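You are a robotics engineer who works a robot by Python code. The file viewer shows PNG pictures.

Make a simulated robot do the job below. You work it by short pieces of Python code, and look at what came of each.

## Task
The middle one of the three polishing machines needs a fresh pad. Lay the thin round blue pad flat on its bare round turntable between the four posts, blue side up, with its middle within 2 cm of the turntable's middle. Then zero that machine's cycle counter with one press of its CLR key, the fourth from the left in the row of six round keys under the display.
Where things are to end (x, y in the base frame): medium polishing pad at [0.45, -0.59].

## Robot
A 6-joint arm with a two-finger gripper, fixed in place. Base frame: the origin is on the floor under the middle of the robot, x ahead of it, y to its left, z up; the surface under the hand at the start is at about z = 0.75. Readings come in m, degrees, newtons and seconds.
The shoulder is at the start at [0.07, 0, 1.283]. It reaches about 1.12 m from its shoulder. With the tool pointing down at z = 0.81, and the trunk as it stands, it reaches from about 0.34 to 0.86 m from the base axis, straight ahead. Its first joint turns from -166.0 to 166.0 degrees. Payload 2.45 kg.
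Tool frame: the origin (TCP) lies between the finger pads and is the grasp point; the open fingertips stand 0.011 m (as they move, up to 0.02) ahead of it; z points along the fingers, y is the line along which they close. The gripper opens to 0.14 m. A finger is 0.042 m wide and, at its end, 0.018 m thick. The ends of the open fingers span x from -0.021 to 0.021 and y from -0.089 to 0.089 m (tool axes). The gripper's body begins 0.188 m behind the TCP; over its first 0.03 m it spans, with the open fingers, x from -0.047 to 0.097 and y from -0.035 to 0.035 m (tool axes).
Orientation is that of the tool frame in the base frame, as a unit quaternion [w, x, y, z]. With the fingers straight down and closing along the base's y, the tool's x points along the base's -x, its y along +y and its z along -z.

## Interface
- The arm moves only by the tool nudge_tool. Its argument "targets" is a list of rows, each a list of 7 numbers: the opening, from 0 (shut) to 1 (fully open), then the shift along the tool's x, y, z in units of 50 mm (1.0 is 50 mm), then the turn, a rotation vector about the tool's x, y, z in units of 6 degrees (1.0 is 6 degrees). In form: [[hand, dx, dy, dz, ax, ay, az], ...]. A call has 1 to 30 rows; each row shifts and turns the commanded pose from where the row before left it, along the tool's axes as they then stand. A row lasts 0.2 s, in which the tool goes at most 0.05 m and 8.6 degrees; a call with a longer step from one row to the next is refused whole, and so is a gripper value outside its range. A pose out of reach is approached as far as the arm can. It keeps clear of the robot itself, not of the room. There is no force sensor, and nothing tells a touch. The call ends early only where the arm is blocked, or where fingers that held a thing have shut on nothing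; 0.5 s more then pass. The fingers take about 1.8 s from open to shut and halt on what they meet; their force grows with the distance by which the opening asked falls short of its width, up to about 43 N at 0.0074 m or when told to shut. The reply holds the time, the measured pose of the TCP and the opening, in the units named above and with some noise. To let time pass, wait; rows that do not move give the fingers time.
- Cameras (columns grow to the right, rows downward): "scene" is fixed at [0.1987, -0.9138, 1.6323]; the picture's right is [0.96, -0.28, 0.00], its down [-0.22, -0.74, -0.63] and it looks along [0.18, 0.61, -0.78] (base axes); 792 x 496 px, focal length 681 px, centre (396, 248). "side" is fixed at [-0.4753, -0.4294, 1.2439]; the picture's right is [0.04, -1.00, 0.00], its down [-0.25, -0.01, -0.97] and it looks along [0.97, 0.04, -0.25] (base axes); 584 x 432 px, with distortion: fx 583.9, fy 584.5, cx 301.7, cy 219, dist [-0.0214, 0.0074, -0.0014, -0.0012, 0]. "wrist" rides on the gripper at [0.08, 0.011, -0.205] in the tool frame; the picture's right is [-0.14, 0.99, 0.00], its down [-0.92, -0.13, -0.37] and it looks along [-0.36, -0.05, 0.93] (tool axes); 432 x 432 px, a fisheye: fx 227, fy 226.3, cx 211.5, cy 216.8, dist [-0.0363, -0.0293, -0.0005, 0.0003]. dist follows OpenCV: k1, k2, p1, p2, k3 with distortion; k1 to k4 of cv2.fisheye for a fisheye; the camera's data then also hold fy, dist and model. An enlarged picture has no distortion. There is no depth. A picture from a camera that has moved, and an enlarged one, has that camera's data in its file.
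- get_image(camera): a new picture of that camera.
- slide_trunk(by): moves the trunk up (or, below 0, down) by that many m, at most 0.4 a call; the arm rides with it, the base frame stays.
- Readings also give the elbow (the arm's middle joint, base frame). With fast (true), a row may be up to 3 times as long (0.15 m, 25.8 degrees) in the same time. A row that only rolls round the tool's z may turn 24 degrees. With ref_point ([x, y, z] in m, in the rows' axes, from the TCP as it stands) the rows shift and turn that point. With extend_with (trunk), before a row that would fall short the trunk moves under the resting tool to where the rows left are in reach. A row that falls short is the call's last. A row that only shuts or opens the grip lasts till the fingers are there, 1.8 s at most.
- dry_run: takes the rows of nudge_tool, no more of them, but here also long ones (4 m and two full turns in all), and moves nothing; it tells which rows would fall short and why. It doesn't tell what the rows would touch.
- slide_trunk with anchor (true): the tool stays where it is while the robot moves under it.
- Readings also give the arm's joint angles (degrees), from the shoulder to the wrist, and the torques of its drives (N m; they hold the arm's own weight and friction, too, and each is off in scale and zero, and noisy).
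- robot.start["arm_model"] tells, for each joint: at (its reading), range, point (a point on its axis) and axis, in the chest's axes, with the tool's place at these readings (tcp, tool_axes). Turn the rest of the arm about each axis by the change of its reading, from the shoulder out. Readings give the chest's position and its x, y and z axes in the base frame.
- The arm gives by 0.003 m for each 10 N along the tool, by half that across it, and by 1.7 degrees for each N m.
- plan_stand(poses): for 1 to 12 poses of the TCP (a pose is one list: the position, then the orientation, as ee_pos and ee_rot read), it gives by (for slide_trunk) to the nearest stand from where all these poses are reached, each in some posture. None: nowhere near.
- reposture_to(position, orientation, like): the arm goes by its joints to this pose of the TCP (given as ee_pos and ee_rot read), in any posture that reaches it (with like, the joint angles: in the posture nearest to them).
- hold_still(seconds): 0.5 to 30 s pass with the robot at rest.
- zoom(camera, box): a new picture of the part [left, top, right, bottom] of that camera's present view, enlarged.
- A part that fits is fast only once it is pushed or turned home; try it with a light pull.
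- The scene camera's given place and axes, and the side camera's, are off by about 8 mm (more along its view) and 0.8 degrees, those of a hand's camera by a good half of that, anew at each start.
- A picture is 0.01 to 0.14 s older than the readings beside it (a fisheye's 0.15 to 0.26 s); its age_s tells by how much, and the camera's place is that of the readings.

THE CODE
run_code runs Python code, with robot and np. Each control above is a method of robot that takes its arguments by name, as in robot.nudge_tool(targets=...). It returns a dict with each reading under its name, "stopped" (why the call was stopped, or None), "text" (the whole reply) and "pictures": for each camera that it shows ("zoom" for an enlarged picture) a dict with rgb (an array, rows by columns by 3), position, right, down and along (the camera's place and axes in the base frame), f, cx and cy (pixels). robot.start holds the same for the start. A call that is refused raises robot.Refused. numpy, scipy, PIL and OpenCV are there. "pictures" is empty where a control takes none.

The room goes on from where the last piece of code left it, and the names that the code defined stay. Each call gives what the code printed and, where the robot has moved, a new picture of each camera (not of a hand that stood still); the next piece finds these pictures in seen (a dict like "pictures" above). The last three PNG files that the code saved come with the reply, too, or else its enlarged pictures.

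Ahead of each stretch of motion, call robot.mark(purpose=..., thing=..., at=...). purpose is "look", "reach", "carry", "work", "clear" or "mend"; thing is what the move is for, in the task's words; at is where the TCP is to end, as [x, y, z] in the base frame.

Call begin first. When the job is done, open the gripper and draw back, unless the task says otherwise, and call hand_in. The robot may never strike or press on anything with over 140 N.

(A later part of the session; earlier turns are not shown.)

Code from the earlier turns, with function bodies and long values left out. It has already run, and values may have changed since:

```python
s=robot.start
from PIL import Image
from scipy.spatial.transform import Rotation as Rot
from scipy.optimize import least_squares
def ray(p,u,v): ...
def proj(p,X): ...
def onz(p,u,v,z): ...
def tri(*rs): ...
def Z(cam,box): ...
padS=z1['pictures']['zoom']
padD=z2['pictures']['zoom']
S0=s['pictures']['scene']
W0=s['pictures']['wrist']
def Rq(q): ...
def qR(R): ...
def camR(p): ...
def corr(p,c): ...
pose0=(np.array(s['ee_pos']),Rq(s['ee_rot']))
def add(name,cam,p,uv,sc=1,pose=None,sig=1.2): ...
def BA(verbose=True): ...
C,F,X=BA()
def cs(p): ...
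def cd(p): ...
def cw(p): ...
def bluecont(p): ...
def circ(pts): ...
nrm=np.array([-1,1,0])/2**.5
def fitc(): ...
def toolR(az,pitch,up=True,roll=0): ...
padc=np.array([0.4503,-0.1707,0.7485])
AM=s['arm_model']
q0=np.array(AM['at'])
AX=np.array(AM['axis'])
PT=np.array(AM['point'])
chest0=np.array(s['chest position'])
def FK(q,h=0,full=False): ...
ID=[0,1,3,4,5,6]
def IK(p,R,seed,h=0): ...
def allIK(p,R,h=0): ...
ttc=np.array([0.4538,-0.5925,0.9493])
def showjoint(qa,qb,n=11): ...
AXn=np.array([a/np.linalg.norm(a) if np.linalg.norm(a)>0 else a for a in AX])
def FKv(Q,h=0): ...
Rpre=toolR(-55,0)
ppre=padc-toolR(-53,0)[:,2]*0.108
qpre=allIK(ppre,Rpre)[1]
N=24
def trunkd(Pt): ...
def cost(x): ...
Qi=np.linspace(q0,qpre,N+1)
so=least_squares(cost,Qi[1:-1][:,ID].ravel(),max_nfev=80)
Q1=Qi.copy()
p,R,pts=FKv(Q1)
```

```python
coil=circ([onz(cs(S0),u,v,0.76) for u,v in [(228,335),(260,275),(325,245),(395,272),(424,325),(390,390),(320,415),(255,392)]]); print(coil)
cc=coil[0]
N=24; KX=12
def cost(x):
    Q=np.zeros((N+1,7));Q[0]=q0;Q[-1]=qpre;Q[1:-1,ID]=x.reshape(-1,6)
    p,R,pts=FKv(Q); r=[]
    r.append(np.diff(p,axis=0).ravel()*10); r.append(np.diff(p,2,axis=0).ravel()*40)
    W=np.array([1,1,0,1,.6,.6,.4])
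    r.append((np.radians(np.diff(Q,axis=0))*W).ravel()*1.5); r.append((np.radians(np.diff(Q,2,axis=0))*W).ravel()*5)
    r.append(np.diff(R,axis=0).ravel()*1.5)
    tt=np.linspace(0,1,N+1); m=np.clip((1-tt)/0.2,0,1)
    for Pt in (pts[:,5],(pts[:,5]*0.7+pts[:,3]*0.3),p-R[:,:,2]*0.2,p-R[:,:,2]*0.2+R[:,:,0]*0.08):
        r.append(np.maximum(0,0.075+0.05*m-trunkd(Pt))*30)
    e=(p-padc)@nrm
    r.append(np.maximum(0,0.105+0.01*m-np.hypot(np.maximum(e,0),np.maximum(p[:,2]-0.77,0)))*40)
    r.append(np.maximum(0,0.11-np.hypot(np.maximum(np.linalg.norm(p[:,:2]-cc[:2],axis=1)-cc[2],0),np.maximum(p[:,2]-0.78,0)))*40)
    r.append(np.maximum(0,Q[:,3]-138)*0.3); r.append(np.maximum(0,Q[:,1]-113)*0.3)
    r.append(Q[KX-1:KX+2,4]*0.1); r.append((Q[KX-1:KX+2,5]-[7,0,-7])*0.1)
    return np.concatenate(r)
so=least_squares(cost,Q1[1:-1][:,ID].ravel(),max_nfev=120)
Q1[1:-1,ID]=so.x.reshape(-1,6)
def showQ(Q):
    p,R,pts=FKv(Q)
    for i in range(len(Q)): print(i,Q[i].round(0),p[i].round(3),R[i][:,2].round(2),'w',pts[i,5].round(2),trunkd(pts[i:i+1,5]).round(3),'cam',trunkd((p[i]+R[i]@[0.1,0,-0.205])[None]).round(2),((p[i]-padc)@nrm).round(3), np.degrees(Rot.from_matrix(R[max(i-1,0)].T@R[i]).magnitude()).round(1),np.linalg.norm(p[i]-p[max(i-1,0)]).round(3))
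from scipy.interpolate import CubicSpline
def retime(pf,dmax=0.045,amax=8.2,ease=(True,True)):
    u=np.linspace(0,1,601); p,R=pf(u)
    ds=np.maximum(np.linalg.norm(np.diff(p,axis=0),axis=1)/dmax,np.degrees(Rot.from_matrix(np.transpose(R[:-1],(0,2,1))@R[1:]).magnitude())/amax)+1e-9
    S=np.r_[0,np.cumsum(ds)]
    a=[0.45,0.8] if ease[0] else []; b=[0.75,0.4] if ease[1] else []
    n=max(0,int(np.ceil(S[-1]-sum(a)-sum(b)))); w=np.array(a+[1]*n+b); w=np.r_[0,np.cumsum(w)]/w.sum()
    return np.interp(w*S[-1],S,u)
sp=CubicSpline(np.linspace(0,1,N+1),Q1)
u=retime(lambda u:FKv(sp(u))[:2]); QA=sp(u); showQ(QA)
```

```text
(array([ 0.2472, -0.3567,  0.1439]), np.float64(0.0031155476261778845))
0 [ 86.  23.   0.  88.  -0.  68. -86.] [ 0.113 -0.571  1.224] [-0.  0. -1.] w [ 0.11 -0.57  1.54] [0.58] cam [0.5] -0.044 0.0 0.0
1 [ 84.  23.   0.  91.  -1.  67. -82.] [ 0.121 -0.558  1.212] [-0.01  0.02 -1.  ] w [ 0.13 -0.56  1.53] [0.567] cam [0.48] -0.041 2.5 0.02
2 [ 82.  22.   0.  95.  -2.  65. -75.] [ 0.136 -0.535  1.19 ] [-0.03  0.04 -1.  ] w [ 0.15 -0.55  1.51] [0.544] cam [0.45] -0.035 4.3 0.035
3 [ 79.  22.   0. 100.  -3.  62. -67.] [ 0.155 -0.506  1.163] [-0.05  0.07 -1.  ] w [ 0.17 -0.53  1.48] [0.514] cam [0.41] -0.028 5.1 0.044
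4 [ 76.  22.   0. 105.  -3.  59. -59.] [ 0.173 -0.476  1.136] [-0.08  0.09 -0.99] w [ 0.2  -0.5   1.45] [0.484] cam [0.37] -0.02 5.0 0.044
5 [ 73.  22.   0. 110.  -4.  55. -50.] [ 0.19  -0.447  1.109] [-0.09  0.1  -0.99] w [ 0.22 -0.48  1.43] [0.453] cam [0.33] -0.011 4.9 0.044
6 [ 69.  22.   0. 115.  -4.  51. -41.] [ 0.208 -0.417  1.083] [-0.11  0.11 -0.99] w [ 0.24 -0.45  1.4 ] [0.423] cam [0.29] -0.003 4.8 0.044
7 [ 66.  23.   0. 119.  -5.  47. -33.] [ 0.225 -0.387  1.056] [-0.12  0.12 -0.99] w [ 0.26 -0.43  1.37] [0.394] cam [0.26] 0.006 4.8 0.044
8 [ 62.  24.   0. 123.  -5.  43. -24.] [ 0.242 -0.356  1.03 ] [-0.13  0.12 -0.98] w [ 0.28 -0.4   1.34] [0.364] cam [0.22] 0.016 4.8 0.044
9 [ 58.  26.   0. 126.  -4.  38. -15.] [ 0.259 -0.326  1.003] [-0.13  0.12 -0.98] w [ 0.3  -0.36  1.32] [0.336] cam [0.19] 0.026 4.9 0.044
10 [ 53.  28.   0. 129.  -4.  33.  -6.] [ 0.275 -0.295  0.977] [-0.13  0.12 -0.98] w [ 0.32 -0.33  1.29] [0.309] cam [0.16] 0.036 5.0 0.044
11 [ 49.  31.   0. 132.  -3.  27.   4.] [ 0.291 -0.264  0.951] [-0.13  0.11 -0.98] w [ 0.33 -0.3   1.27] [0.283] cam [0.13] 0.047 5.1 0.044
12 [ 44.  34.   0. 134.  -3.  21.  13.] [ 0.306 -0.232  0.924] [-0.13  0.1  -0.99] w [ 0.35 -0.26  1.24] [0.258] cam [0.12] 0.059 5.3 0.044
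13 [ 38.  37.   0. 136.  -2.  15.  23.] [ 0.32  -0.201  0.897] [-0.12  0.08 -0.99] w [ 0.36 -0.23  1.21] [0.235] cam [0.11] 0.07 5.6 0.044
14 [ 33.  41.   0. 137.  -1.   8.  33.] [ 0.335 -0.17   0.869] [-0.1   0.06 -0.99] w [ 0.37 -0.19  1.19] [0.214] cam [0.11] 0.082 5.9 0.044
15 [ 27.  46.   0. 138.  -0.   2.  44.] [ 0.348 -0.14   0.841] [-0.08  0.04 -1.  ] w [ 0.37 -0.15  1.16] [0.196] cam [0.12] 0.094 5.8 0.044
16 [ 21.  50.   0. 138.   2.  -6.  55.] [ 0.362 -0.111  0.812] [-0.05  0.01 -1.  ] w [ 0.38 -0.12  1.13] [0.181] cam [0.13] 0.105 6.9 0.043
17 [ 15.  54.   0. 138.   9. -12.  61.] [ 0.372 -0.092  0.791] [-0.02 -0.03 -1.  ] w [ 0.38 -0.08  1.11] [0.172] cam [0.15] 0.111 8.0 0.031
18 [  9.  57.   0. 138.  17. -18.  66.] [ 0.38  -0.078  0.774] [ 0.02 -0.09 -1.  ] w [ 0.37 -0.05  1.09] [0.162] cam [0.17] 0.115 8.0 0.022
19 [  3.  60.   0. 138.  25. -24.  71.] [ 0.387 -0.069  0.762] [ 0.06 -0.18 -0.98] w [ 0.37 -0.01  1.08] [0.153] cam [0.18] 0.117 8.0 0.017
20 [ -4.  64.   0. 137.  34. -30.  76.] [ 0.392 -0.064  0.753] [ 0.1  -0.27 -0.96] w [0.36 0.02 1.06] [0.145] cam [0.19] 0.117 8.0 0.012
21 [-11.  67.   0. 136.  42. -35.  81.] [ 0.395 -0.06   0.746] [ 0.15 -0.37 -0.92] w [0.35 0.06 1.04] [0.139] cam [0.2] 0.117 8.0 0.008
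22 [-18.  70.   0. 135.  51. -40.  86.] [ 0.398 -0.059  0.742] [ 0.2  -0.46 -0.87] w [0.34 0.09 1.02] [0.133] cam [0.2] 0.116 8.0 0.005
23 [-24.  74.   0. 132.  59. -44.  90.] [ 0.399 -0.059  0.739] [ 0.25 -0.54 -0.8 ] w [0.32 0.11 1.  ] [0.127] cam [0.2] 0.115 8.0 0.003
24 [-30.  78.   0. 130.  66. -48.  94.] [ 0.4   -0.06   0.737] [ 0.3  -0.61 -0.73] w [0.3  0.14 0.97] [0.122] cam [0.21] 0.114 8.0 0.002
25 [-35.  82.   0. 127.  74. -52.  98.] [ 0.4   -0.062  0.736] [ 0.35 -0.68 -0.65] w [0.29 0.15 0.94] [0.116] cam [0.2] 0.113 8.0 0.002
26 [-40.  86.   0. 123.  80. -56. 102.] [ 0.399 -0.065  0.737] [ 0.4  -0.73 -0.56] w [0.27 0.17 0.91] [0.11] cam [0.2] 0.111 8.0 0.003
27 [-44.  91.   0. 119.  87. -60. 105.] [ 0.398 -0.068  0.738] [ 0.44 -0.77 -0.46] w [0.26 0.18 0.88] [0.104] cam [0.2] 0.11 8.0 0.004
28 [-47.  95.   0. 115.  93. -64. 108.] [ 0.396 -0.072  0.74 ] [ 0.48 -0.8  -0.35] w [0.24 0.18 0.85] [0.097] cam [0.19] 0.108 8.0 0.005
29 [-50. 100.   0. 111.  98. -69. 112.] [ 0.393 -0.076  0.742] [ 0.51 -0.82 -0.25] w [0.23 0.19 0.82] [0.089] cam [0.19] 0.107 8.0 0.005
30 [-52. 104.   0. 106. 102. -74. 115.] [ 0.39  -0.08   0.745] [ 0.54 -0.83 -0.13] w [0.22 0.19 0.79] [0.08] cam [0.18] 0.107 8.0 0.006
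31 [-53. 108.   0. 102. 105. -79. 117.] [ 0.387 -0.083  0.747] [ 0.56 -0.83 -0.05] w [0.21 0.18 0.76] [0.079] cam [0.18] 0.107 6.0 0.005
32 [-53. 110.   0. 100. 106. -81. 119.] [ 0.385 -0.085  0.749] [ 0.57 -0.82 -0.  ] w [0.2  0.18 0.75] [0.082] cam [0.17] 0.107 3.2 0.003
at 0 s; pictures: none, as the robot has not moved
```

```python
def cost(x):
    Q=np.zeros((N+1,7));Q[0]=q0;Q[-1]=qpre;Q[1:-1,ID]=x.reshape(-1,6)
    p,R,pts=FKv(Q); r=[]
    r.append(np.diff(p,axis=0).ravel()*12); r.append(np.diff(p,2,axis=0).ravel()*50)
    W=np.array([1,1,0,1,.6,.4,.3])
    r.append((np.radians(np.diff(Q,axis=0))*W).ravel()*0.8); r.append((np.radians(np.diff(Q,2,axis=0))*W).ravel()*5)
    r.append(np.diff(R,axis=0).ravel()*2.5); r.append(np.diff(R,2,axis=0).ravel()*6)
    tt=np.linspace(0,1,N+1); m=np.clip((1-tt)/0.2,0,1)
    for Pt in (pts[:,5],(pts[:,5]*0.7+pts[:,3]*0.3),p-R[:,:,2]*0.2,p-R[:,:,2]*0.2+R[:,:,0]*0.08):
        r.append(np.maximum(0,0.075+0.04*m-trunkd(Pt))*30)
    e=(p-padc)@nrm
    r.append(np.maximum(0,0.105+0.005*m-np.hypot(np.maximum(e,0),np.maximum(p[:,2]-0.76,0)))*40)
    r.append(np.maximum(0,0.11-np.hypot(np.maximum(np.linalg.norm(p[:,:2]-cc[:2],axis=1)-cc[2],0),np.maximum(p[:,2]-0.78,0)))*40)
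    r.append(np.maximum(0,0.12-np.hypot(np.maximum(e+0.16,0),np.maximum(p[:,2]-0.99,0)))*40)
    r.append(np.maximum(0,Q[:,3]-140)*0.3); r.append(np.maximum(0,Q[:,1]-113)*0.3)
    r.append(Q[KX:KX+1,4]*0.01); r.append((Q[KX:KX+1,5])*0.1); r.append([(Q[KX+1,4]-Q[KX-1,4])*0.03])
    return np.concatenate(r)
best={}
for KX in (8,11):
    Rm=toolR(-75,58); qm=allIK(np.array([0.28,-0.47,1.02]),Rm); qm=min(qm,key=lambda q:abs(q[4])).copy(); qm[6]=0
    Qi=np.vstack([np.linspace(q0,qm,KX+1),np.linspace(qm,qpre,N-KX+1)[1:]])
    so=least_squares(cost,Qi[1:-1][:,ID].ravel(),max_nfev=100)
    Qi[1:-1,ID]=so.x.reshape(-1,6); best[KX]=Qi; print(KX,so.cost)
    sp=CubicSpline(np.linspace(0,1,N+1),Qi)
    u=retime(lambda u:FKv(sp(u))[:2]); showQ(sp(u))
```

```text
8 6.457289516333264
0 [ 86.  23.   0.  88.  -0.  68. -86.] [ 0.113 -0.571  1.224] [-0.  0. -1.] w [ 0.11 -0.57  1.54] [0.58] cam [0.5] -0.044 0.0 0.0
1 [ 85.  22.   0.  92.   1.  66. -83.] [ 0.123 -0.56   1.211] [ 0.01 -0.   -1.  ] w [ 0.12 -0.56  1.53] [0.564] cam [0.48] -0.044 2.7 0.02
2 [ 84.  21.   0.  98.   2.  61. -78.] [ 0.141 -0.542  1.187] [ 0.04 -0.01 -1.  ] w [ 0.13 -0.54  1.51] [0.533] cam [0.44] -0.044 4.8 0.035
3 [ 82.  20.   0. 105.   4.  54. -71.] [ 0.164 -0.519  1.158] [ 0.06 -0.02 -1.  ] w [ 0.14 -0.51  1.48] [0.495] cam [0.39] -0.044 6.0 0.044
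4 [ 80.  19.   0. 111.   6.  47. -65.] [ 0.187 -0.495  1.128] [ 0.09 -0.04 -1.  ] w [ 0.16 -0.48  1.45] [0.456] cam [0.34] -0.043 6.0 0.044
5 [ 77.  18.   0. 117.   9.  40. -59.] [ 0.209 -0.472  1.099] [ 0.11 -0.06 -0.99] w [ 0.17 -0.45  1.42] [0.417] cam [0.3] -0.042 6.0 0.044
6 [ 74.  19.   0. 123.  11.  32. -53.] [ 0.232 -0.448  1.071] [ 0.13 -0.08 -0.99] w [ 0.19 -0.42  1.39] [0.379] cam [0.25] -0.042 6.1 0.044
7 [ 70.  19.   0. 128.  14.  24. -47.] [ 0.256 -0.424  1.043] [ 0.15 -0.11 -0.98] w [ 0.21 -0.39  1.36] [0.342] cam [0.21] -0.041 6.2 0.044
8 [ 66.  21.   0. 133.  18.  16. -40.] [ 0.28  -0.399  1.015] [ 0.15 -0.14 -0.98] w [ 0.23 -0.36  1.33] [0.307] cam [0.17] -0.041 6.4 0.044
9 [ 60.  24.   0. 137.  22.   8. -32.] [ 0.304 -0.375  0.989] [ 0.15 -0.17 -0.97] w [ 0.25 -0.32  1.3 ] [0.276] cam [0.15] -0.041 6.6 0.044
10 [ 53.  27.   0. 139.  26.  -0. -23.] [ 0.329 -0.35   0.963] [ 0.15 -0.2  -0.97] w [ 0.28 -0.29  1.27] [0.25] cam [0.13] -0.041 6.9 0.044
11 [ 46.  31.   0. 140.  31.  -7. -14.] [ 0.356 -0.324  0.94 ] [ 0.14 -0.23 -0.96] w [ 0.31 -0.25  1.25] [0.231] cam [0.13] -0.042 7.3 0.044
12 [ 37.  35.   0. 140.  38. -14.  -5.] [ 0.382 -0.298  0.919] [ 0.13 -0.28 -0.95] w [ 0.34 -0.21  1.22] [0.217] cam [0.15] -0.042 7.9 0.043
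13 [ 29.  38.   0. 140.  45. -20.   4.] [ 0.405 -0.271  0.902] [ 0.12 -0.34 -0.93] w [ 0.37 -0.16  1.2 ] [0.206] cam [0.17] -0.039 8.0 0.038
14 [ 20.  42.   0. 140.  50. -27.  15.] [ 0.421 -0.245  0.89 ] [ 0.12 -0.41 -0.9 ] w [ 0.38 -0.11  1.18] [0.196] cam [0.18] -0.032 8.0 0.033
15 [ 12.  46.   0. 140.  55. -33.  26.] [ 0.432 -0.219  0.882] [ 0.13 -0.48 -0.87] w [ 0.39 -0.06  1.16] [0.185] cam [0.2] -0.022 8.0 0.029
16 [  3.  49.   0. 140.  59. -39.  38.] [ 0.438 -0.194  0.875] [ 0.16 -0.55 -0.82] w [ 0.39 -0.02  1.14] [0.173] cam [0.21] -0.008 8.0 0.026
17 [ -5.  54.   0. 140.  63. -45.  50.] [ 0.438 -0.17   0.87 ] [ 0.2  -0.62 -0.76] w [0.37 0.03 1.11] [0.161] cam [0.21] 0.009 8.0 0.024
18 [-13.  58.   0. 140.  67. -50.  62.] [ 0.435 -0.149  0.866] [ 0.24 -0.67 -0.7 ] w [0.36 0.07 1.09] [0.148] cam [0.21] 0.026 8.0 0.023
19 [-20.  63.   0. 139.  71. -55.  73.] [ 0.429 -0.129  0.859] [ 0.29 -0.72 -0.63] w [0.34 0.1  1.06] [0.136] cam [0.21] 0.044 8.0 0.021
20 [-28.  69.   0. 136.  76. -58.  83.] [ 0.423 -0.113  0.851] [ 0.35 -0.75 -0.56] w [0.31 0.13 1.03] [0.125] cam [0.21] 0.06 8.0 0.019
21 [-34.  75.   0. 133.  82. -62.  92.] [ 0.416 -0.1    0.839] [ 0.39 -0.78 -0.48] w [0.29 0.15 0.99] [0.116] cam [0.21] 0.074 8.0 0.018
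22 [-40.  82.   0. 128.  88. -64.  99.] [ 0.409 -0.091  0.825] [ 0.44 -0.81 -0.39] w [0.27 0.17 0.95] [0.107] cam [0.2] 0.086 8.0 0.018
23 [-45.  88.   0. 123.  93. -68. 105.] [ 0.403 -0.085  0.809] [ 0.48 -0.82 -0.3 ] w [0.25 0.18 0.91] [0.099] cam [0.19] 0.094 8.0 0.019
24 [-48.  95.   0. 116.  98. -71. 110.] [ 0.397 -0.082  0.791] [ 0.51 -0.83 -0.21] w [0.23 0.18 0.86] [0.09] cam [0.19] 0.1 8.0 0.019
25 [-51. 102.   0. 109. 102. -75. 114.] [ 0.392 -0.082  0.771] [ 0.54 -0.83 -0.11] w [0.22 0.18 0.81] [0.079] cam [0.18] 0.104 8.0 0.02
26 [-53. 107.   0. 103. 105. -79. 117.] [ 0.388 -0.084  0.756] [ 0.56 -0.83 -0.04] w [0.21 0.18 0.77] [0.076] cam [0.17] 0.106 6.0 0.015
27 [-53. 110.   0. 100. 106. -81. 119.] [ 0.385 -0.085  0.749] [ 0.57 -0.82 -0.  ] w [0.2  0.18 0.75] [0.082] cam [0.17] 0.107 3.2 0.008
11 6.502863796877811
0 [ 86.  23.   0.  88.  -0.  68. -86.] [ 0.113 -0.571  1.224] [-0.  0. -1.] w [ 0.11 -0.57  1.54] [0.58] cam [0.5] -0.044 0.0 0.0
1 [ 85.  22.   0.  91.   1.  67. -82.] [ 0.125 -0.559  1.214] [ 0.01  0.   -1.  ] w [ 0.12 -0.56  1.53] [0.567] cam [0.48] -0.044 2.8 0.02
2 [ 83.  21.   0.  96.   2.  63. -76.] [ 0.146 -0.538  1.195] [ 0.03  0.01 -1.  ] w [ 0.14 -0.54  1.52] [0.542] cam [0.44] -0.044 4.9 0.035
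3 [ 80.  20.   0. 102.   3.  59. -69.] [ 0.172 -0.512  1.172] [ 0.05  0.02 -1.  ] w [ 0.16 -0.52  1.49] [0.512] cam [0.4] -0.044 6.1 0.044
4 [ 78.  18.   0. 108.   5.  54. -61.] [ 0.198 -0.485  1.15 ] [ 0.07  0.02 -1.  ] w [ 0.18 -0.49  1.47] [0.481] cam [0.36] -0.044 6.1 0.044
5 [ 75.  18.   0. 113.   7.  49. -54.] [ 0.224 -0.459  1.127] [ 0.09  0.01 -1.  ] w [ 0.19 -0.46  1.45] [0.45] cam [0.32] -0.044 6.1 0.044
6 [ 72.  17.   0. 118.   9.  43. -47.] [ 0.25  -0.433  1.104] [ 0.11  0.01 -0.99] w [ 0.21 -0.43  1.42] [0.419] cam [0.28] -0.043 6.1 0.044
7 [ 68.  17.   0. 123.  11.  37. -40.] [ 0.276 -0.406  1.081] [ 0.13 -0.   -0.99] w [ 0.23 -0.41  1.4 ] [0.389] cam [0.24] -0.043 6.2 0.044
8 [ 64.  18.   0. 127.  14.  31. -32.] [ 0.302 -0.379  1.059] [ 0.15 -0.02 -0.99] w [ 0.25 -0.37  1.37] [0.359] cam [0.21] -0.042 6.3 0.044
9 [ 59.  19.   0. 131.  18.  24. -25.] [ 0.328 -0.353  1.036] [ 0.17 -0.03 -0.99] w [ 0.27 -0.34  1.35] [0.331] cam [0.19] -0.042 6.4 0.044
10 [ 54.  20.   0. 134.  21.  17. -17.] [ 0.354 -0.326  1.014] [ 0.18 -0.06 -0.98] w [ 0.3  -0.31  1.33] [0.305] cam [0.17] -0.042 6.6 0.044
11 [ 47.  23.   0. 137.  26.  10.  -9.] [ 0.38  -0.3    0.991] [ 0.19 -0.09 -0.98] w [ 0.32 -0.27  1.3 ] [0.281] cam [0.16] -0.041 6.8 0.044
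12 [ 40.  26.   0. 139.  30.   2.   1.] [ 0.406 -0.273  0.968] [ 0.19 -0.14 -0.97] w [ 0.34 -0.23  1.28] [0.26] cam [0.16] -0.041 7.2 0.044
13 [ 32.  30.   0. 140.  34.  -6.  11.] [ 0.431 -0.247  0.946] [ 0.2  -0.2  -0.96] w [ 0.37 -0.18  1.25] [0.241] cam [0.17] -0.04 7.8 0.043
14 [ 23.  34.   0. 140.  40. -15.  20.] [ 0.451 -0.222  0.926] [ 0.2  -0.27 -0.94] w [ 0.39 -0.14  1.23] [0.224] cam [0.19] -0.037 7.9 0.038
15 [ 15.  38.   0. 140.  46. -23.  30.] [ 0.465 -0.198  0.909] [ 0.21 -0.35 -0.91] w [ 0.4  -0.09  1.2 ] [0.209] cam [0.21] -0.03 7.9 0.032
16 [  6.  43.   0. 140.  51. -31.  40.] [ 0.472 -0.174  0.896] [ 0.23 -0.43 -0.87] w [ 0.4  -0.04  1.17] [0.194] cam [0.23] -0.018 7.9 0.028
17 [ -2.  48.   0. 140.  56. -39.  51.] [ 0.473 -0.153  0.884] [ 0.26 -0.51 -0.82] w [0.39 0.01 1.15] [0.178] cam [0.24] -0.003 7.9 0.025
18 [-10.  53.   0. 140.  60. -46.  63.] [ 0.468 -0.133  0.875] [ 0.3  -0.59 -0.75] w [0.37 0.05 1.12] [0.163] cam [0.24] 0.014 7.9 0.023
19 [-18.  59.   0. 139.  65. -53.  74.] [ 0.459 -0.115  0.866] [ 0.34 -0.65 -0.68] w [0.35 0.09 1.08] [0.148] cam [0.23] 0.033 7.9 0.022
20 [-26.  66.   0. 137.  71. -58.  84.] [ 0.449 -0.1    0.856] [ 0.39 -0.7  -0.6 ] w [0.32 0.12 1.05] [0.135] cam [0.23] 0.051 7.9 0.021
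21 [-33.  72.   0. 134.  77. -61.  93.] [ 0.437 -0.089  0.844] [ 0.43 -0.74 -0.52] w [0.3  0.15 1.01] [0.123] cam [0.22] 0.067 7.9 0.02
22 [-39.  79.   0. 130.  83. -65. 101.] [ 0.425 -0.081  0.829] [ 0.47 -0.77 -0.42] w [0.27 0.17 0.96] [0.111] cam [0.21] 0.081 7.9 0.02
23 [-44.  87.   0. 124.  90. -68. 107.] [ 0.415 -0.077  0.812] [ 0.51 -0.8  -0.33] w [0.25 0.18 0.92] [0.101] cam [0.2] 0.091 7.9 0.021
24 [-48.  94.   0. 118.  96. -71. 111.] [ 0.405 -0.077  0.793] [ 0.54 -0.81 -0.22] w [0.23 0.18 0.86] [0.091] cam [0.19] 0.099 7.9 0.022
25 [-51. 101.   0. 110. 101. -75. 115.] [ 0.396 -0.079  0.773] [ 0.56 -0.82 -0.12] w [0.22 0.18 0.81] [0.079] cam [0.18] 0.103 7.9 0.023
26 [-53. 107.   0. 103. 104. -79. 117.] [ 0.389 -0.083  0.757] [ 0.57 -0.82 -0.04] w [0.21 0.18 0.77] [0.075] cam [0.17] 0.106 5.9 0.018
27 [-53. 110.   0. 100. 106. -81. 119.] [ 0.385 -0.085  0.749] [ 0.57 -0.82 -0.  ] w [0.2  0.18 0.75] [0.082] cam [0.17] 0.107 3.2 0.009
at 0 s; pictures: none, as the robot has not moved
```

```python
def mkrows(start,ps,Rs,ws):
    p0,R0=start; rows=[]
    ws=np.broadcast_to(ws,(len(ps),))
    for p,R,w in zip(ps,Rs,ws):
        d=R0.T@(p-p0)/0.05; a=np.degrees(Rot.from_matrix(R0.T@R).as_rotvec())/6
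        rows.append([float(np.clip(w/0.14,0,1))]+[float(v) for v in np.r_[d,a]]); p0,R0=p,R
    return rows
sp=CubicSpline(np.linspace(0,1,N+1),best[11])
u=retime(lambda u:FKv(sp(u))[:2],dmax=0.042,amax=7.6); QA=sp(u); pA,RA,_=FKv(QA); print(len(QA)-1)
wA=np.interp(np.arange(1,len(QA)),[0,10],[0.14,0.055])
rowsA=mkrows(pose0,pA[1:],RA[1:],wA)
print(robot.dry_run(targets=rowsA)['text'])
# coarser, with the rest of the job
ps=list(pA[2::2]);Rs=list(RA[2::2])
ps.append(ppre);Rs.append(Rpre)
Rg=toolR(-53,0); pg=padc-Rg[:,2]*0.064
ps+= [pg,pg+[0.03,-0.005,0.04],np.array([0.5,-0.2,0.9]),np.array([0.46,-0.36,1.06]),np.array([0.43,-0.54,1.1]),np.array([0.43,-0.55,1.01])]
Rs+= [Rg,toolR(-58,3),toolR(-70,10),toolR(-70,20),toolR(-60,30),toolR(-60,30)]
print(len(ps)); print(robot.dry_run(targets=mkrows(pose0,ps,Rs,0.05))['text'])
```

```text
29
every row is in reach
21
every row is in reach
at 0 s; pictures: scene, wrist, side
```

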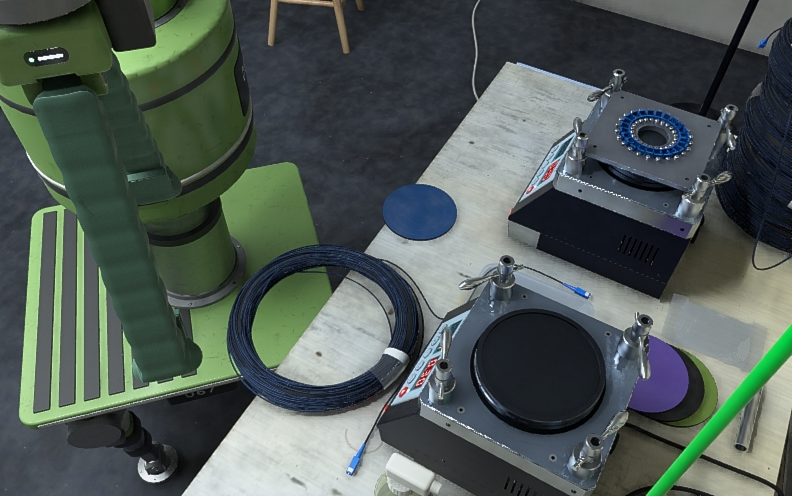

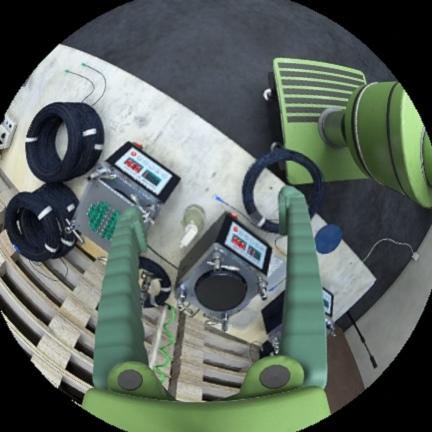

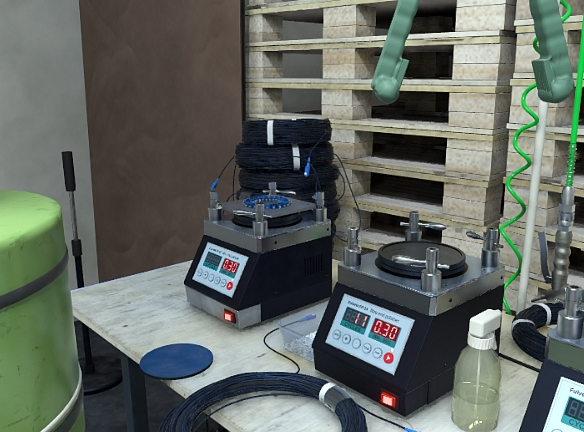

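```python
robot.mark(purpose='reach',thing='thin round blue pad',at=[float(v) for v in pg])
r=robot.nudge_tool(targets=rowsA); print(r['text'])
cmd=(pA[-1],RA[-1])
def err(r):
    p=np.array(r['ee_pos']);R=Rq(r['ee_rot'])
    print('err mm',((p-cmd[0])*1000).round(1),'deg(tool)',np.degrees(Rot.from_matrix(cmd[1].T@R).as_rotvec()).round(2)); return p,R
pose1=err(r)
```

```text
time: 6.3
ee_pos: [0.3874, -0.0825, 0.7464]
ee_rot: [0.676, 0.673, 0.212, 0.213]
width: 0.0554
joint angles: [-53.4, 110.4, 0.0, 98.7, 106.3, -81.3, 117.8]
joint torques: [0.44, -17.95, 0.86, 4.94, 0.69, -1.5, -0.16]
elbow: [0.2956, 0.3035, 1.1033]
joints allow a turn about the tool's z of: [50.0, -290.0]
trunk travel left (down, up): [-0.093, 0.137]
chest position: [0.0399, 0.0011, 1.2824]
chest axes: [[1.0, 0.0, 0.0001], [0.0, 1.0, -0.0001], [-0.0001, 0.0001, 1.0]]
err mm [ 2.1  2.1 -2.1] deg(tool) [-0.26 -0.03 -0.  ]
at 6 s; pictures: scene, wrist, side
```

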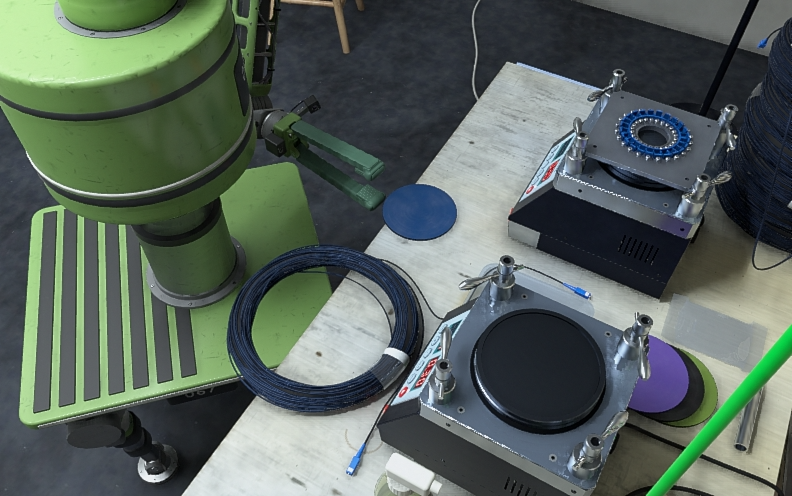

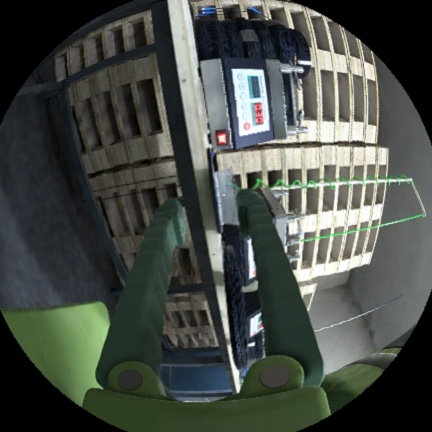

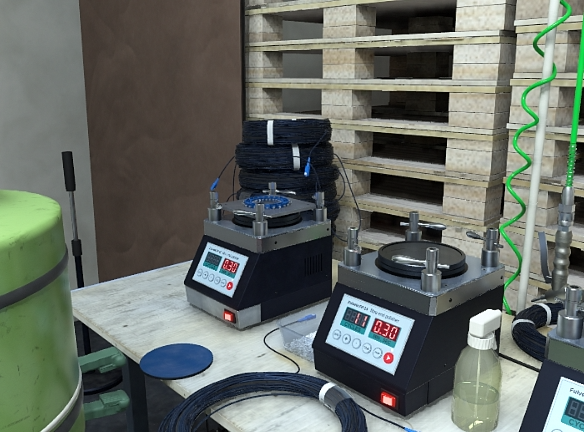

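```python
gS=Z('scene',[335,140,467,245]); gD=Z('side',[70,340,180,425]); zz=robot.zoom(camera='wrist',box=[160,130,280,260]); gW=zz['pictures']['zoom']; print(zz['text'])
def sv(p,name,g=0.75,sc=2):
    im=(255*(p['rgb']/255.)**g).astype(np.uint8); Image.fromarray(im).resize((im.shape[1]*sc,im.shape[0]*sc),Image.LANCZOS).save(name)
sv(gS,'a.png');sv(gD,'b.png');sv(gW,'c.png')
print(gW['position'], pose1[0]+pose1[1]@(pose0[1].T@(W0['position']-pose0[0])))
```

```text
3.05 times; it has an f, cx and cy of its own
[0.3348 0.1313 0.7574] [0.335  0.1301 0.7588]
at 6 s; pictures: a.png, b.png, c.png
```

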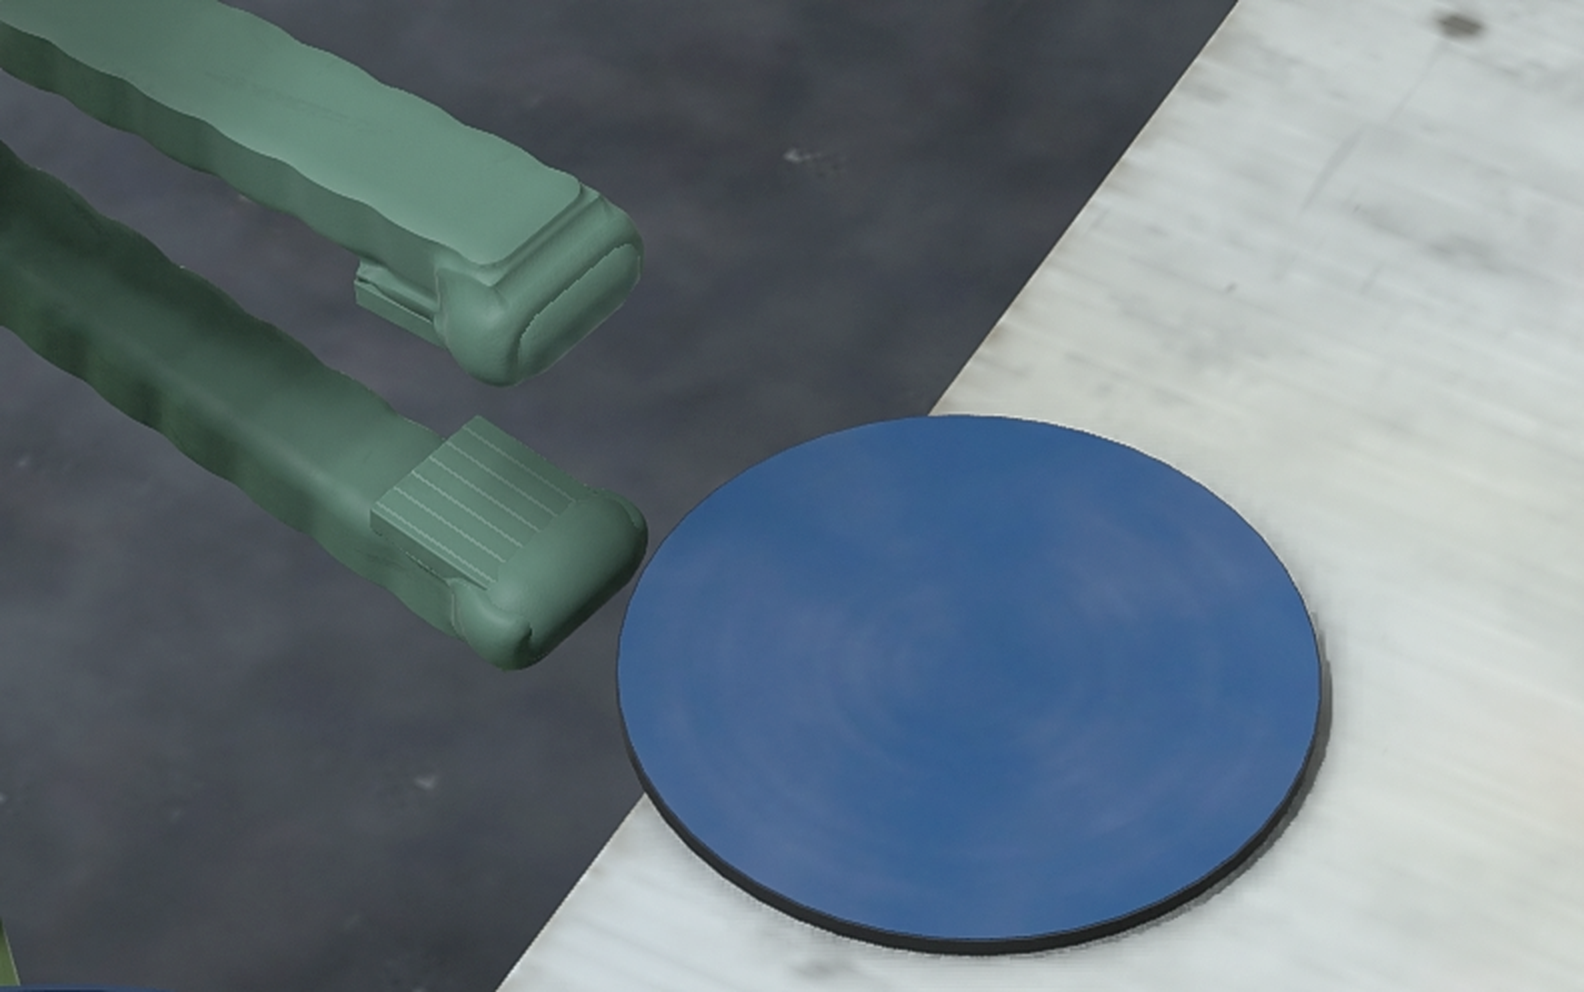

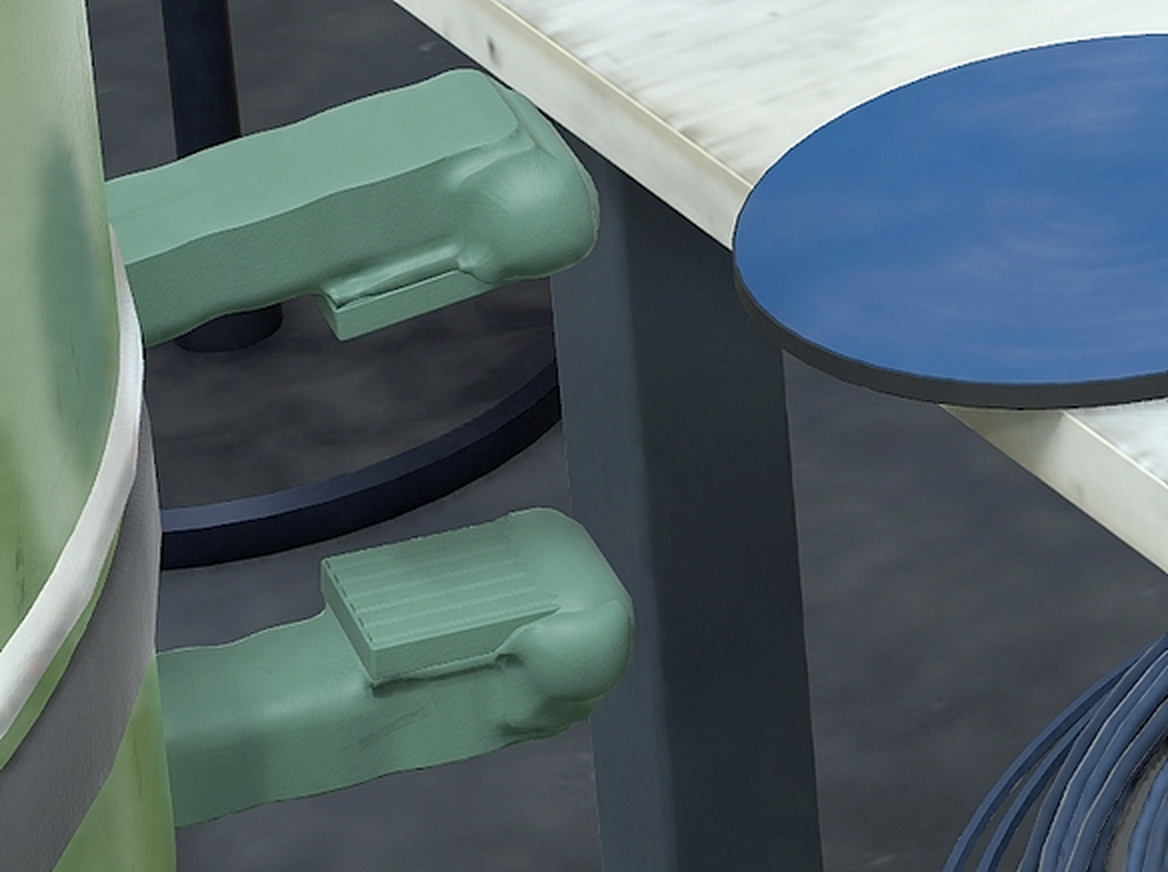

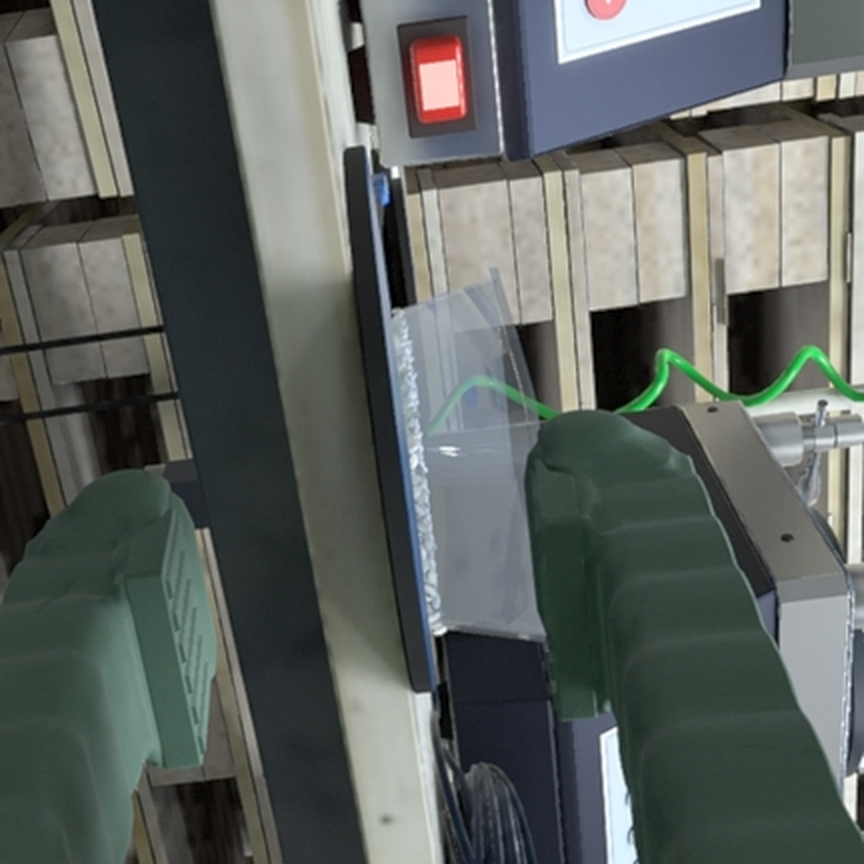

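```python
Gs={'G--':((371,510),(374,651),(198,766)),'G+-':((477,416),(323,560),(161,573)),'G-+':((355,302),(340,341),(561,720))}
Tc=np.array([0.08,0.011,-0.205]); Rc=pose0[1].T@camR(W0)
def pose_from_cam(p):
    R=camR(p)@Rc.T; return np.array(p['position'])-R@Tc,R
print('start',pose_from_cam(W0)[0],pose0[0]); 
for i in range(3):
    g=robot.get_image(camera='wrist'); print(pose_from_cam(g['pictures']['wrist'])[0],g.get('ee_pos'))
print(cmd[0])
for k,(a,b,c) in Gs.items():
    x,e=tri(ray(cs(gS),*(np.array(a)+.5)/2),ray(cd(gD),*(np.array(b)+.5)/2)); print(k,x,e,pose1[1].T@(x-pose1[0]))
    add(k,'scene',gS,a,2,pose1,3);add(k,'side',gD,b,2,pose1,3);add(k,'wrist',gW,c,2,pose_from_cam(gW),1.5)
add('G++','wrist',gW,(541,534),2,pose_from_cam(gW),1.5)
C,F,X=BA()
```

```text
start [ 0.1139 -0.5706  1.224 ] [ 0.1128 -0.5729  1.2248]
[ 0.3868 -0.0826  0.7476] None
[ 0.3868 -0.0826  0.7476] None
[ 0.3868 -0.0826  0.7476] None
[ 0.3853 -0.0846  0.7485]
G-- [ 0.3619 -0.0702  0.7154] [0.0001338092121628529, 0.0001338092121629316] [-0.0139 -0.0309 -0.0248]
G+- [ 0.3876 -0.0521  0.716 ] [0.00014787645327552708, 0.00014787645327552268] [ 0.0176 -0.0303 -0.0249]
G-+ [ 0.3614 -0.0698  0.7711] [0.00021536108220219992, 0.0002153610822022434] [-0.014   0.0249 -0.0252]
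scene [-0.005   0.0035  0.0123] [-0.4313 -0.1272 -0.3336]
side [ 0.0011 -0.0005 -0.003 ] [ 0.0744 -0.0164  0.2734]
wrist [ 0.0003 -0.0001 -0.0085] [ 0.271  -0.1537 -0.0511]
F {'F': array([ 0.016 ,  0.0631, -0.0296]), 'G': array([ 0.0156,  0.0275, -0.0249])}
+ [ 0.3773 -0.4664  0.8323] [0.001  0.0008 0.001 ]
- [ 0.3617 -0.4817  0.8323] [0.001  0.0008 0.001 ]
A [ 0.4527 -0.4779  0.9941] [0.0012 0.0008 0.001 ]
B [ 0.567  -0.5955  0.9942] [0.0016 0.001  0.001 ]
C [ 0.4524 -0.7057  0.9941] [0.0014 0.001  0.001 ]
CLR [ 0.3462 -0.4967  0.8323] [0.001  0.0008 0.001 ]
D [ 0.3383 -0.5879  0.9941] [0.0009 0.0007 0.001 ]
LA [ 0.7457 -0.1929  0.9942] [0.0018 0.0018 0.001 ]
LD [ 0.6331 -0.3037  0.9941] [0.0016 0.0015 0.001 ]
Lgo [ 0.6078 -0.2431  0.8323] [0.0014 0.0015 0.001 ]
Lh [ 0.6329 -0.3343  0.9151] [0.0015 0.0014 0.0011]
Lh2 [ 0.7348 -0.4381  0.9151] [0.0019 0.0015 0.0011]
SPD [ 0.3932 -0.4514  0.8323] [0.0013 0.0008 0.001 ]
STOP [ 0.3304 -0.5119  0.8323] [0.0009 0.0007 0.001 ]
go [ 0.3145 -0.5272  0.8323] [0.0009 0.0007 0.001 ]
hD [ 0.3388 -0.6185  0.915 ] [0.001  0.0008 0.001 ]
pad [ 0.4484 -0.172   0.7535] [0.0013 0.0015 0.0013]
sA [ 0.4783 -0.4939  0.9333] [0.0013 0.001  0.0011]
sB [ 0.5521 -0.5698  0.9331] [0.0015 0.0011 0.0011]
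sC [ 0.4279 -0.6901  0.9332] [0.0013 0.001  0.0011]
sD [ 0.3538 -0.6137  0.9332] [0.0011 0.0008 0.001 ]
t1 [ 0.5944 -0.0305  0.7488] [0.0015 0.002  0.0011]
t2 [0.7136 0.0012 0.7488] [0.0017 0.0021 0.0011]
t3 [ 0.8312 -0.059   0.7488] [0.0027 0.0023 0.0011]
t4 [ 0.5932 -0.1193  0.7488] [0.0012 0.0016 0.001 ]
tc [0.7511 0.1844 0.7488] [0.0019 0.0027 0.0011]
big [('F+-', 'wrist', array([-2. , -0.1])), ('F--', 'wrist', array([-1.8,  0.3])), ('F++', 'wrist', array([-2.2,  0.4])), ('F-+', 'wrist', array([-1.5,  0. ])), ('G--', 'wrist', array([ 5. , -0.4])), ('G+-', 'wrist', array([4.5, 1.3])), ('G-+', 'wrist', array([3.3, 0.4])), ('G++', 'wrist', array([ 3.6, -2. ]))] rms 0.7720470622818139
at 6 s; pictures: none, as the robot has not moved
```

```python
def measure_pad():
    zt=X['t1'][2]
    cs_=[circ([onz(p,*uv,X['pad'][2]) for uv in bluecont(p)[::5]])[0] for p in (cs(padS),cd(padD))]
    c=np.mean(cs_,0); pc=np.array([c[0],c[1],(zt+X['pad'][2])/2])
    es=[(onz(cs(gS),u/2,v/2,zt-0.001)-pc)@nrm for u,v in [(1238,0),(928,413),(644,795),(497,991)]]
    es2=[(onz(cd(gD),u/2,v/2,zt-0.001)-pc)@nrm for u,v in [(487,0),(748,190),(1062,412),(1167,490)]]
    print(cs_,np.round(es,4),np.round(es2,4)); return pc,np.mean(es)
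padc,de=measure_pad()
G={k:tri(ray(cs(gS),*(np.array(a)+.5)/2),ray(cd(gD),*(np.array(b)+.5)/2))[0] for k,(a,b,c) in Gs.items()}
Rn=toolR(-55,0)
mid=(G['G--']+G['G+-'])/2; mid[2]=(mid[2]+G['G-+'][2])/2
tcp_eq=mid+Rn[:,2]*0.0249; print('tcp_eq',tcp_eq,padc,de)
# capsule fit of the finger tips from silhouettes
silL=[(cs(gS),[(615,493),(643,515),(646,552),(615,592),(575,626),(530,665),(500,667),(470,648)]),(cd(gD),[(545,508),(580,526),(610,566),(634,615),(622,675),(585,703)])]
silU=[(cs(gS),[(635,228),(643,262),(620,303),(570,345),(510,385),(470,374)]),(cd(gD),[(565,140),(590,177),(598,225),(575,265),(530,279)])]
def capfit(sil,sg):
    def r(x):
        out=[]
        ax=[tcp_eq+Rn@[t,x[0],x[1]] for t in np.linspace(-x[3],x[3],41)]
        for p,L in sil:
            for u,v in L:
                o,d=ray(p,(u+.5)/2,(v+.5)/2); out.append(np.min(np.linalg.norm(np.cross(np.array(ax)-o,d),axis=1))-x[2])
        return out
    so=least_squares(r,[sg*0.038,0.01,0.009,0.012],x_scale=0.001); print(so.x,np.std(so.fun))
capfit(silL,-1);capfit(silU,1)
```

```text
[array([ 0.4486, -0.1711,  0.0633]), array([ 0.4495, -0.1713,  0.0633])] [0.0393 0.0394 0.0391 0.0391] [0.0392 0.0395 0.0388 0.0392]
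tcp_eq [ 0.3877 -0.0826  0.7462] [ 0.449  -0.1712  0.7512] 0.039209105846462575
[-0.0381  0.0074  0.0101  0.0127] 0.0002726679347637934
[0.0385 0.0075 0.0101 0.0122] 0.00016972871545208222
at 6 s; pictures: none, as the robot has not moved
```

```python
from scipy.spatial.transform import Slerp
cmd=(np.array([0.3870,-0.0826,0.7472]),Rn)
Rg=toolR(-53,0)
tgt_eq=padc-Rg[:,2]*0.0626
pg=cmd[0]+(tgt_eq-tcp_eq); print(pg)
def lin(a,b,fr):
    sl=Slerp([0,1],Rot.from_matrix([a[1],b[1]])); fr=np.array(fr,float)
    return [a[0]+(b[0]-a[0])*f for f in fr],list(sl(fr).as_matrix())
def go(ps,Rs,ws,check=True):
    global cmd
    rows=mkrows(cmd,ps,Rs,ws)
    if check:
        t=robot.dry_run(targets=rows)['text']
        if 'every row is in reach' not in t: print('DRY',t); return None
    r=robot.nudge_tool(targets=rows); cmd=(np.array(ps[-1]),np.array(Rs[-1]))
    print('\n'.join(l for l in r['text'].split('\n') if not l.startswith(('chest a','elbow','joints allow'))), r['stopped']); err(r); return r
ps,Rs=lin(cmd,(pg,Rg),[0.3,0.65,0.9,1])
r=go(ps,Rs,[0.048,0.04,0.033,0.03])
gS2=Z('scene',[335,140,467,245]); gD2=Z('side',[90,330,200,415]); gW2=Z('wrist',[180,160,260,250])
sv(gS2,'a.png');sv(gD2,'b.png');sv(gW2,'c.png')
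```

```text
[ 0.4106 -0.1212  0.7522]
time: 7.5
ee_pos: [0.4092, -0.1236, 0.7529]
ee_rot: [0.671, 0.67, 0.225, 0.224]
width: 0.0301
joint angles: [-42.0, 111.1, 0.0, 102.2, 94.1, -87.3, 123.2]
joint torques: [-0.25, -17.25, 0.97, 5.08, 0.69, -1.54, -0.13]
trunk travel left (down, up): [-0.093, 0.137]
chest position: [0.04, 0.0009, 1.2824] None
err mm [-1.4 -2.4  0.7] deg(tool) [-0.05  0.02 -0.1 ]
at 8 s; pictures: scene, wrist, side, a.png, b.png, c.png
```

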